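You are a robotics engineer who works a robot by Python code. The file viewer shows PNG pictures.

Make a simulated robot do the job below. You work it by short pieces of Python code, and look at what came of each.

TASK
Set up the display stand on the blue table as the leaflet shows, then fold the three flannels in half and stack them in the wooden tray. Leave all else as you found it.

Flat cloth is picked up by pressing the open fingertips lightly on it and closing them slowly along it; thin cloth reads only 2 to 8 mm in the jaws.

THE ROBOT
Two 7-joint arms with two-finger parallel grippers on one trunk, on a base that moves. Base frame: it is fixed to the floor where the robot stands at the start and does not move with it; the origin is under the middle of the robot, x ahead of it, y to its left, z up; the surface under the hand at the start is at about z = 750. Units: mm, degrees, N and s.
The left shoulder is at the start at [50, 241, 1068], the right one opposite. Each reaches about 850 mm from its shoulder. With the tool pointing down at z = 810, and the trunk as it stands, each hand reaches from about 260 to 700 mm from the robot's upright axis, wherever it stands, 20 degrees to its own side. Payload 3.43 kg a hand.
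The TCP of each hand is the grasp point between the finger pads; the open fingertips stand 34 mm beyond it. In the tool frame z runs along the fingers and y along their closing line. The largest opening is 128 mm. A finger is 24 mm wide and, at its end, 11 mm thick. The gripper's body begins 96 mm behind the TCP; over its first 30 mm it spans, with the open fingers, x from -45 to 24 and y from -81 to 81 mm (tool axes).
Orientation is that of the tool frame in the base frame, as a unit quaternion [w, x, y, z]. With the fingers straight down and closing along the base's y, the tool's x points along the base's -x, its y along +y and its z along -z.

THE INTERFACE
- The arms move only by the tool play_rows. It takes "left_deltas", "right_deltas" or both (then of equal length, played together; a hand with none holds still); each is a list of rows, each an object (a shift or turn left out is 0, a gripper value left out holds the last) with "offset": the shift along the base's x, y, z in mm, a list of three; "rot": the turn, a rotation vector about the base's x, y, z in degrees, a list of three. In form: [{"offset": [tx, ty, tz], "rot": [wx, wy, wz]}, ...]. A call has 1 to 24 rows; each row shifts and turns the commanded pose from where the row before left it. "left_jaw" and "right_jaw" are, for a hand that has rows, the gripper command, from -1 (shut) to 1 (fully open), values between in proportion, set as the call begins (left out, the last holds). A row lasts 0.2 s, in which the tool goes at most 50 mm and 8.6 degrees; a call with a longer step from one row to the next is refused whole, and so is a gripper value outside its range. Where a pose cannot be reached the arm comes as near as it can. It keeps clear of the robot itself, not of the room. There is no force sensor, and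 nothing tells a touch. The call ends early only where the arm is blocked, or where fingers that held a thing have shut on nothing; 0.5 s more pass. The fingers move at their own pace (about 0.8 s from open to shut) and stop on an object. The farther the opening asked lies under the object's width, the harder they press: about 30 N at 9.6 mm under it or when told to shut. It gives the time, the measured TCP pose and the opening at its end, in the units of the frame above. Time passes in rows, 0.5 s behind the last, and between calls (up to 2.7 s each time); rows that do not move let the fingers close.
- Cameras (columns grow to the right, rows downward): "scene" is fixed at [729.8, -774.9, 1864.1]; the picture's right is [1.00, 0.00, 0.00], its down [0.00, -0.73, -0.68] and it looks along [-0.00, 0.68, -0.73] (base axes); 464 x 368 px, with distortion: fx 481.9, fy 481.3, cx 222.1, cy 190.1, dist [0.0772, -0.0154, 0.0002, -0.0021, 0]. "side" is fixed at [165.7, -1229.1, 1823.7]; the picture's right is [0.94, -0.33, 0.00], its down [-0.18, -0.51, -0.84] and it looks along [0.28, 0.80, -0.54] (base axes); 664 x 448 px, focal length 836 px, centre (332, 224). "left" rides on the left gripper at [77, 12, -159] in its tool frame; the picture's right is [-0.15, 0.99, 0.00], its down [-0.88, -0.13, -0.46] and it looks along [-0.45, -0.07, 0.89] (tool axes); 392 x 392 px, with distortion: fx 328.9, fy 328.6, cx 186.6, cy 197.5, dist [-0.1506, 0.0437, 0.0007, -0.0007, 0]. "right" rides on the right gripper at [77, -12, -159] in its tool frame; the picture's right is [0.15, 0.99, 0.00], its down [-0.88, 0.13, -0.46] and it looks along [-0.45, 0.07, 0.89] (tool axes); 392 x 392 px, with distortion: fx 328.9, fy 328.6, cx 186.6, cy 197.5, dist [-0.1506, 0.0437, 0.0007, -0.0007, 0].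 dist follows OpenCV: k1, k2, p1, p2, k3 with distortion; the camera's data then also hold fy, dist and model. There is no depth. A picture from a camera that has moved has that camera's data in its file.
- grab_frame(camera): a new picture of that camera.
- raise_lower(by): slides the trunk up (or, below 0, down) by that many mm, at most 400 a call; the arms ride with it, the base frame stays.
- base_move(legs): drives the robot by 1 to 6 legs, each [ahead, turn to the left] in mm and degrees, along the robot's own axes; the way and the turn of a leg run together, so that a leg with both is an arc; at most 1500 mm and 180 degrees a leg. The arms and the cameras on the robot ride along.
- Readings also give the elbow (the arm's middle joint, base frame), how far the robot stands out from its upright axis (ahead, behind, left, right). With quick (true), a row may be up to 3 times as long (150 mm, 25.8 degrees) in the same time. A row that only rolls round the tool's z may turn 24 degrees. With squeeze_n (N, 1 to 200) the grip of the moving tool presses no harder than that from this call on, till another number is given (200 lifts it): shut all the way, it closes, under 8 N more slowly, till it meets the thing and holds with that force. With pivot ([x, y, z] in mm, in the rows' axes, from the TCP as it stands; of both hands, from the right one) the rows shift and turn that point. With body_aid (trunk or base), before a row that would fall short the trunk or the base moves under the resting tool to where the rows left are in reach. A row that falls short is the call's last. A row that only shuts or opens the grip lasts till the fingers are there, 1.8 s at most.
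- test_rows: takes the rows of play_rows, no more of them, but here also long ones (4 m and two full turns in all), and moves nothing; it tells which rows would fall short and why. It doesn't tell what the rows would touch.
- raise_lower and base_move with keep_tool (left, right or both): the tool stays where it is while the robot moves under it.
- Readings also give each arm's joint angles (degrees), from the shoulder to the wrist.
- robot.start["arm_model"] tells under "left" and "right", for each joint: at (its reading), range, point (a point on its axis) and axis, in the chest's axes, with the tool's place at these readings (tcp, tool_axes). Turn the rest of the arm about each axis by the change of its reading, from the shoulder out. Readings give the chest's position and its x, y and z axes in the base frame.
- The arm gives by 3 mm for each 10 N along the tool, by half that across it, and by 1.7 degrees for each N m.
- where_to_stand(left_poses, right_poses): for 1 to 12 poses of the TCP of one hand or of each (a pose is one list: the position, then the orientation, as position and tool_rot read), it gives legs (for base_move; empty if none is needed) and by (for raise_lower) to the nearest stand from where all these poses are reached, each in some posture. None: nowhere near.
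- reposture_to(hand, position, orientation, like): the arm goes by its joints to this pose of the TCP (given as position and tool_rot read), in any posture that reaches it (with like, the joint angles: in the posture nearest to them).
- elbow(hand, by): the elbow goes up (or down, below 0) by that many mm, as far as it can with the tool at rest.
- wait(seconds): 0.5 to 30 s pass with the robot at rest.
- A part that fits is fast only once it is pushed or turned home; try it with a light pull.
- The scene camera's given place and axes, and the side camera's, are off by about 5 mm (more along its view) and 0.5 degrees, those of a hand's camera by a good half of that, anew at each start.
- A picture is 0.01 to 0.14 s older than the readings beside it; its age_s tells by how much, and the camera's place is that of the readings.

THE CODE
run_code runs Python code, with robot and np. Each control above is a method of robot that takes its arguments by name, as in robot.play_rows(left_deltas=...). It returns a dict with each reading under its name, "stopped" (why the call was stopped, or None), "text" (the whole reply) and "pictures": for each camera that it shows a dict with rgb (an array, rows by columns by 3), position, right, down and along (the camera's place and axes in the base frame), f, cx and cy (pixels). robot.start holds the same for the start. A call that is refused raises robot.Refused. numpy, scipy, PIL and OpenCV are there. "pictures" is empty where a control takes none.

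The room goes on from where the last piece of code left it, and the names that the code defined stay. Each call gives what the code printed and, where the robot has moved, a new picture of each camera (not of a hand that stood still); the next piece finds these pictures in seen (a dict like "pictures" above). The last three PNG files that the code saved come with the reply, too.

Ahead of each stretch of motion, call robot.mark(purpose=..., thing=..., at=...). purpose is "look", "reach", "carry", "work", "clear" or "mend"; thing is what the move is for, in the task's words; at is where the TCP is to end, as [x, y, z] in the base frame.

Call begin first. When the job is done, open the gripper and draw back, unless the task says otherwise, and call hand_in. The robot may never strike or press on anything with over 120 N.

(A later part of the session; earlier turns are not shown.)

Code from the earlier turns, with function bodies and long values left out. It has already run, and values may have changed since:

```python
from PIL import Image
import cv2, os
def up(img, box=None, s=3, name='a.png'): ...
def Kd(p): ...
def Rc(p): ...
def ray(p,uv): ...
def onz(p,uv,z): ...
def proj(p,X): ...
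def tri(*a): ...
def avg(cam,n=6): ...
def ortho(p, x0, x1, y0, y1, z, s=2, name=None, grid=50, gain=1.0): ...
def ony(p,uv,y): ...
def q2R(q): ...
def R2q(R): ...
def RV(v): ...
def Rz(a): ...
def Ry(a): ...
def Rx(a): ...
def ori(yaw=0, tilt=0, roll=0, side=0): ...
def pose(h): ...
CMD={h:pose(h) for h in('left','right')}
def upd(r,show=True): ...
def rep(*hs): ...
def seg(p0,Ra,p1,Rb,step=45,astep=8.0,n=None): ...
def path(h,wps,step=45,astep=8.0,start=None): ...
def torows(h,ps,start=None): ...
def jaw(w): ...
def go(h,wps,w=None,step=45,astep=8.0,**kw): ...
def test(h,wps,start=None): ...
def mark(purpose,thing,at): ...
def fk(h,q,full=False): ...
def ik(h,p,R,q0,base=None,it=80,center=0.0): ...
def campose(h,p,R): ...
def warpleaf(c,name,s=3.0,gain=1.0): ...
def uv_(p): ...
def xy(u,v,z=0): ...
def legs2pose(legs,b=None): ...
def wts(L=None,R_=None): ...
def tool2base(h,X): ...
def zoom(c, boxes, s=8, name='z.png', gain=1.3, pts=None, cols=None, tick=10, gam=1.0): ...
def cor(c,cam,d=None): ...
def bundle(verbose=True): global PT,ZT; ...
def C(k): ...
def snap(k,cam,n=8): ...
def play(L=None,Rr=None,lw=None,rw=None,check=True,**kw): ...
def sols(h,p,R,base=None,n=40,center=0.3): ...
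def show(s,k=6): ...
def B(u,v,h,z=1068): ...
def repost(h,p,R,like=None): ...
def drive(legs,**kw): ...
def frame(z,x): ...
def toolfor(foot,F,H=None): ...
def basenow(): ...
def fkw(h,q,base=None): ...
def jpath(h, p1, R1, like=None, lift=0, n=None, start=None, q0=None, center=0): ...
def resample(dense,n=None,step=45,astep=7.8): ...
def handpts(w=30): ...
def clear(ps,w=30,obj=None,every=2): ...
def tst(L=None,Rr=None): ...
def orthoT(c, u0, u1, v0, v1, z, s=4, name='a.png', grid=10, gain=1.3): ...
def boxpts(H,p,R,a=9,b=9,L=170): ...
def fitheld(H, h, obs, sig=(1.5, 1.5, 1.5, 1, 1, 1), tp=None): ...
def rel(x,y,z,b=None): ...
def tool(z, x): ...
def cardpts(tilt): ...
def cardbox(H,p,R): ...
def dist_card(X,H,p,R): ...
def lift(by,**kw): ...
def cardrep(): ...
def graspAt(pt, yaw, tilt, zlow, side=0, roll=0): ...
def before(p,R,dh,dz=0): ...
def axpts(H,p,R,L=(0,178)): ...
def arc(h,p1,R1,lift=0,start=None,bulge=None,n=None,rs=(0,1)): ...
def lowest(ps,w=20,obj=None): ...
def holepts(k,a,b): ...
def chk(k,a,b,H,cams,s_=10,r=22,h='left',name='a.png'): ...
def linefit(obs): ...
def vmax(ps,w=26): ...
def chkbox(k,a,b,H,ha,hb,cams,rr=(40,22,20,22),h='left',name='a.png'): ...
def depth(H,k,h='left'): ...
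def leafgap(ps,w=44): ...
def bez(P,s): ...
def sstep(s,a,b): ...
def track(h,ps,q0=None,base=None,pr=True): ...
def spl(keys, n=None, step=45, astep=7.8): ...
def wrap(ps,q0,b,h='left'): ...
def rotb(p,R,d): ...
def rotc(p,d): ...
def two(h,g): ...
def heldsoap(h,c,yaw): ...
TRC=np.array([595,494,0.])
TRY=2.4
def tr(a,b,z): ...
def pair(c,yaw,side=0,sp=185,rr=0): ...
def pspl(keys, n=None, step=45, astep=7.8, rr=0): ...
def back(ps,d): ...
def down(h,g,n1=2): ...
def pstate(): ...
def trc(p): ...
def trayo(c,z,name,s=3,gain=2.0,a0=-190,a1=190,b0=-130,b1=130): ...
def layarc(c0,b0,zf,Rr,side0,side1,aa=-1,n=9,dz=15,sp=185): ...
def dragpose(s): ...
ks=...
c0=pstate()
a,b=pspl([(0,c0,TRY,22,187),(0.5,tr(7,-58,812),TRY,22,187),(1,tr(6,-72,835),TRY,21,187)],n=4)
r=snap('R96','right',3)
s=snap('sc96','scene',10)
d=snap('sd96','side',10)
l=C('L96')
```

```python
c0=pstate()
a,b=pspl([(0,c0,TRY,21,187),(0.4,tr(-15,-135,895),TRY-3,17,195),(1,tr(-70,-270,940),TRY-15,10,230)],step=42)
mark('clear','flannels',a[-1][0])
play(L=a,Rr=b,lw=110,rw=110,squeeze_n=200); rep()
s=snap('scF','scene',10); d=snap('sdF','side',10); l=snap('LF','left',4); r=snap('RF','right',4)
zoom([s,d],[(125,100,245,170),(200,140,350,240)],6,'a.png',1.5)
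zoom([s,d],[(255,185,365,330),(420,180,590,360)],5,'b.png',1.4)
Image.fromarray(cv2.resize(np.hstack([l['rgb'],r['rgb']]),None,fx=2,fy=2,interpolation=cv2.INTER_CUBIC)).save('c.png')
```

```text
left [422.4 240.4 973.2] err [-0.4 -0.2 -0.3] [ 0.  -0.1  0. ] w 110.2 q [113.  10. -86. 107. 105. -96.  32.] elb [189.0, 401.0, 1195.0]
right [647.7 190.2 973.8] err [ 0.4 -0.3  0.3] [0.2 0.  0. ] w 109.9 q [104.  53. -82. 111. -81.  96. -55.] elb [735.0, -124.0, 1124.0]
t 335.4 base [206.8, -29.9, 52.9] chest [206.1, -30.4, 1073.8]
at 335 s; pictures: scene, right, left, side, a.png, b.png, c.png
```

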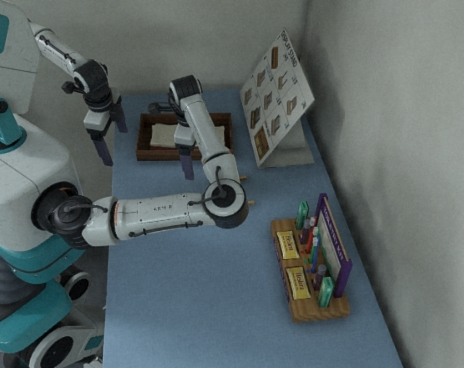

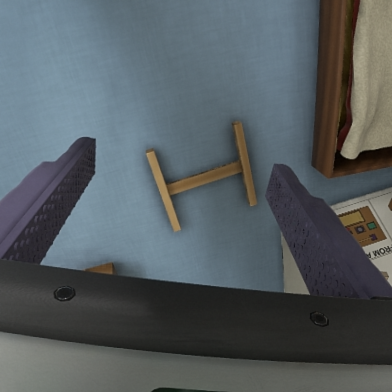

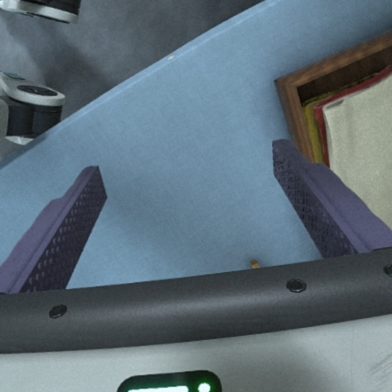

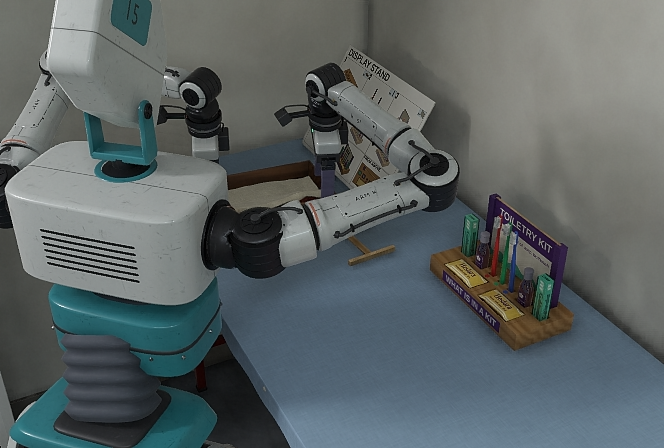

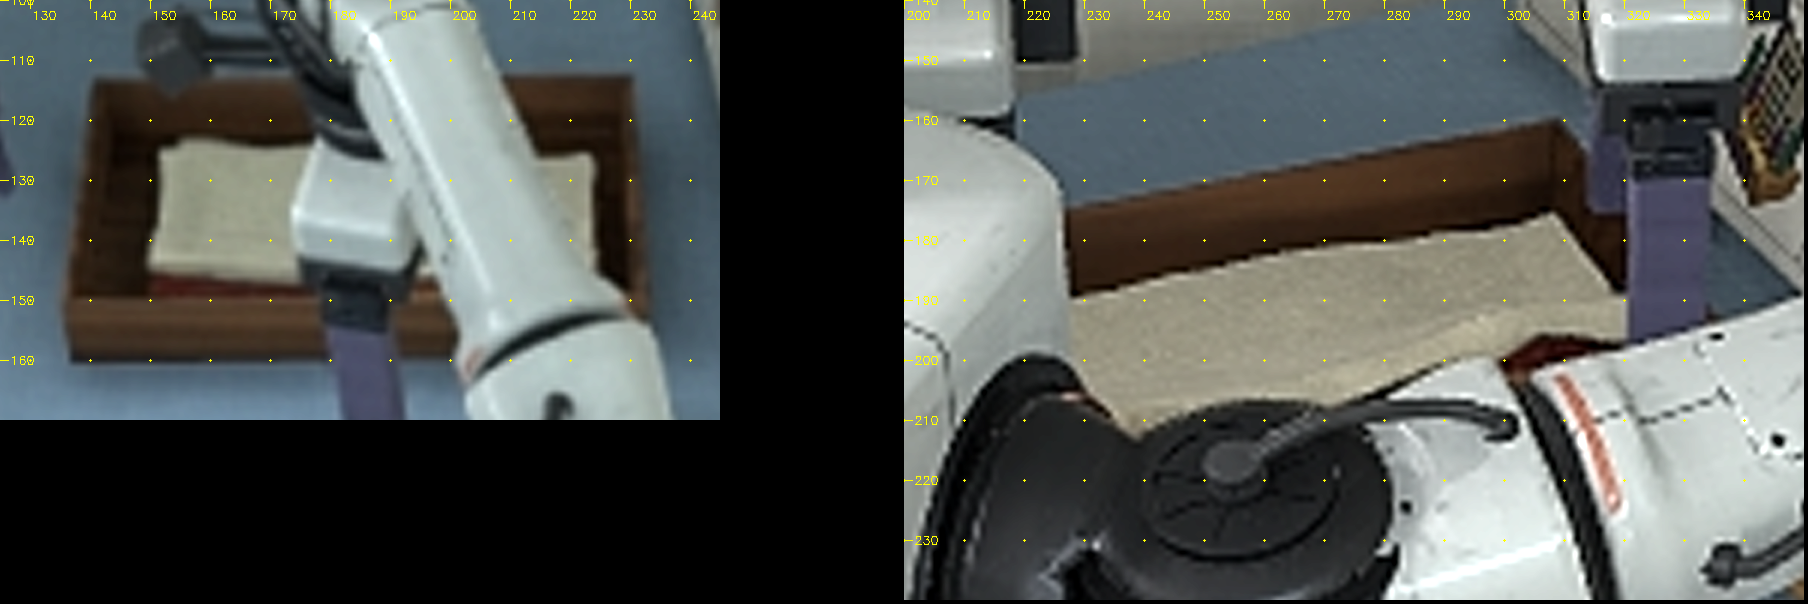

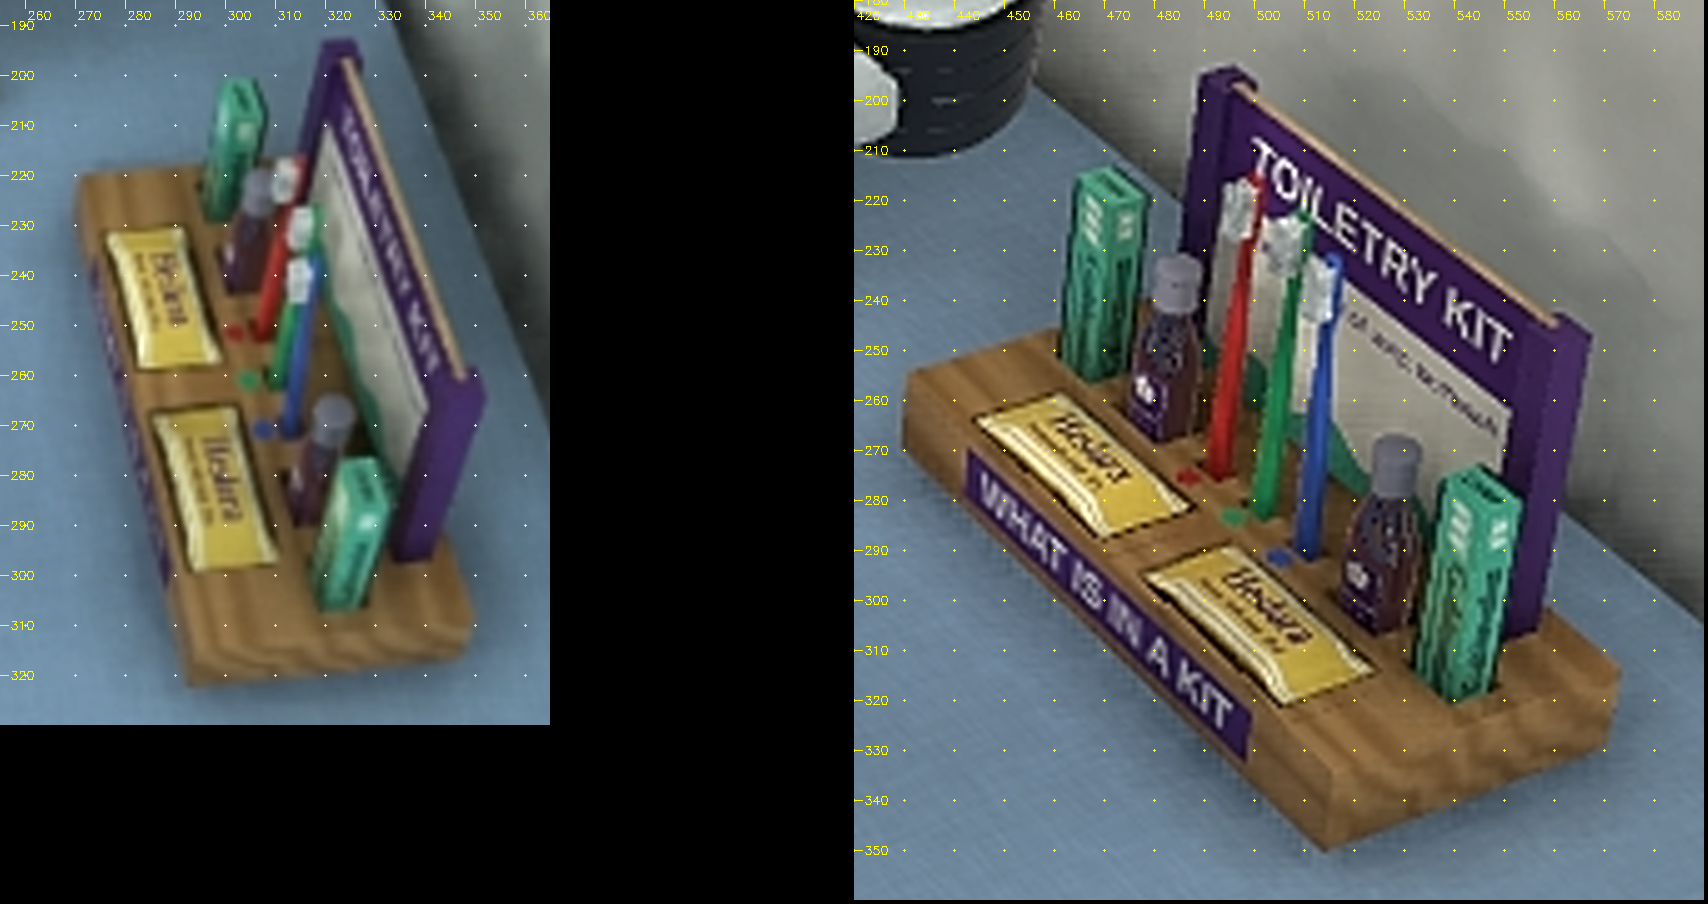

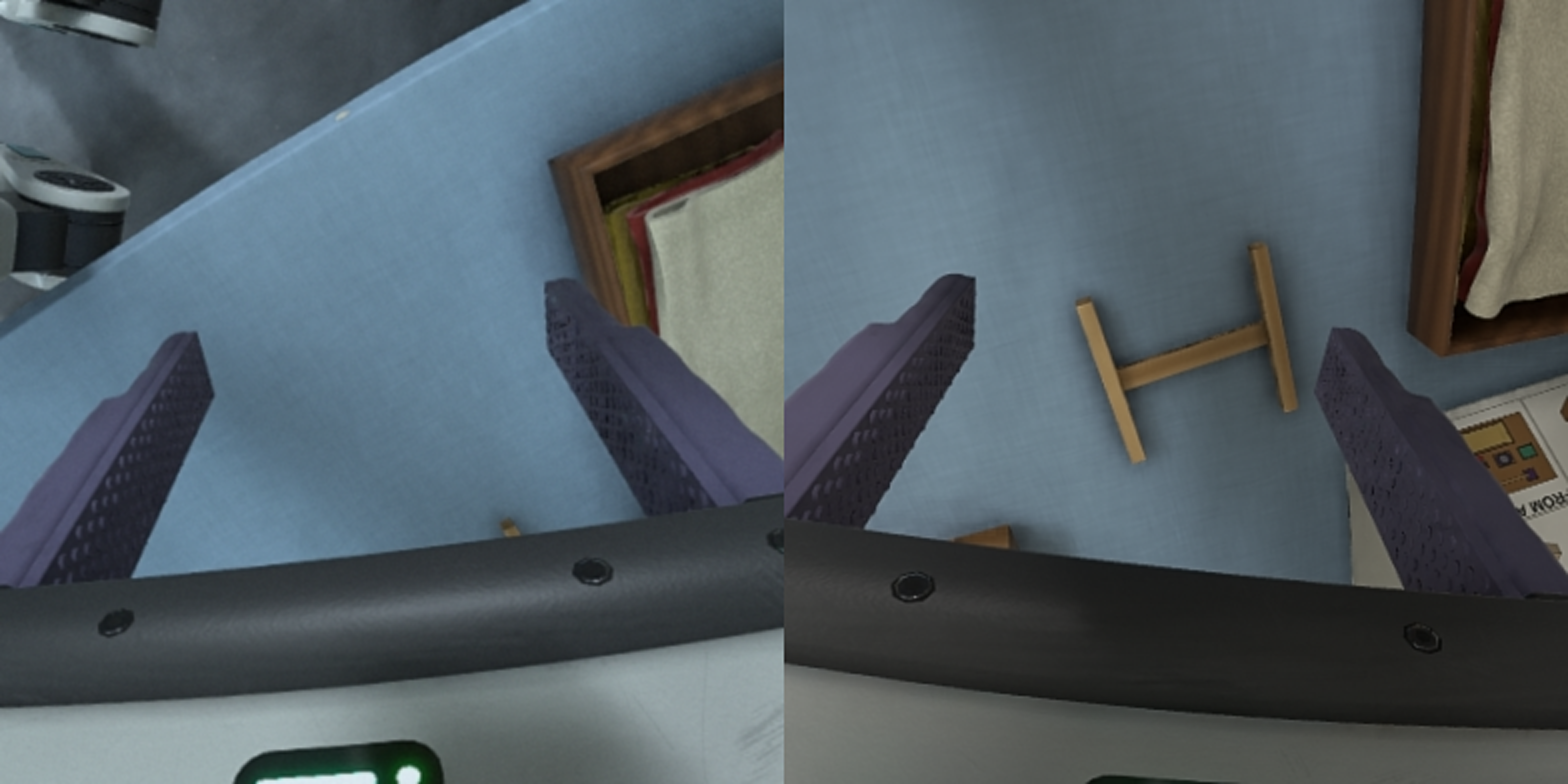

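Request:
hand_in()

```text
Handed in.
```

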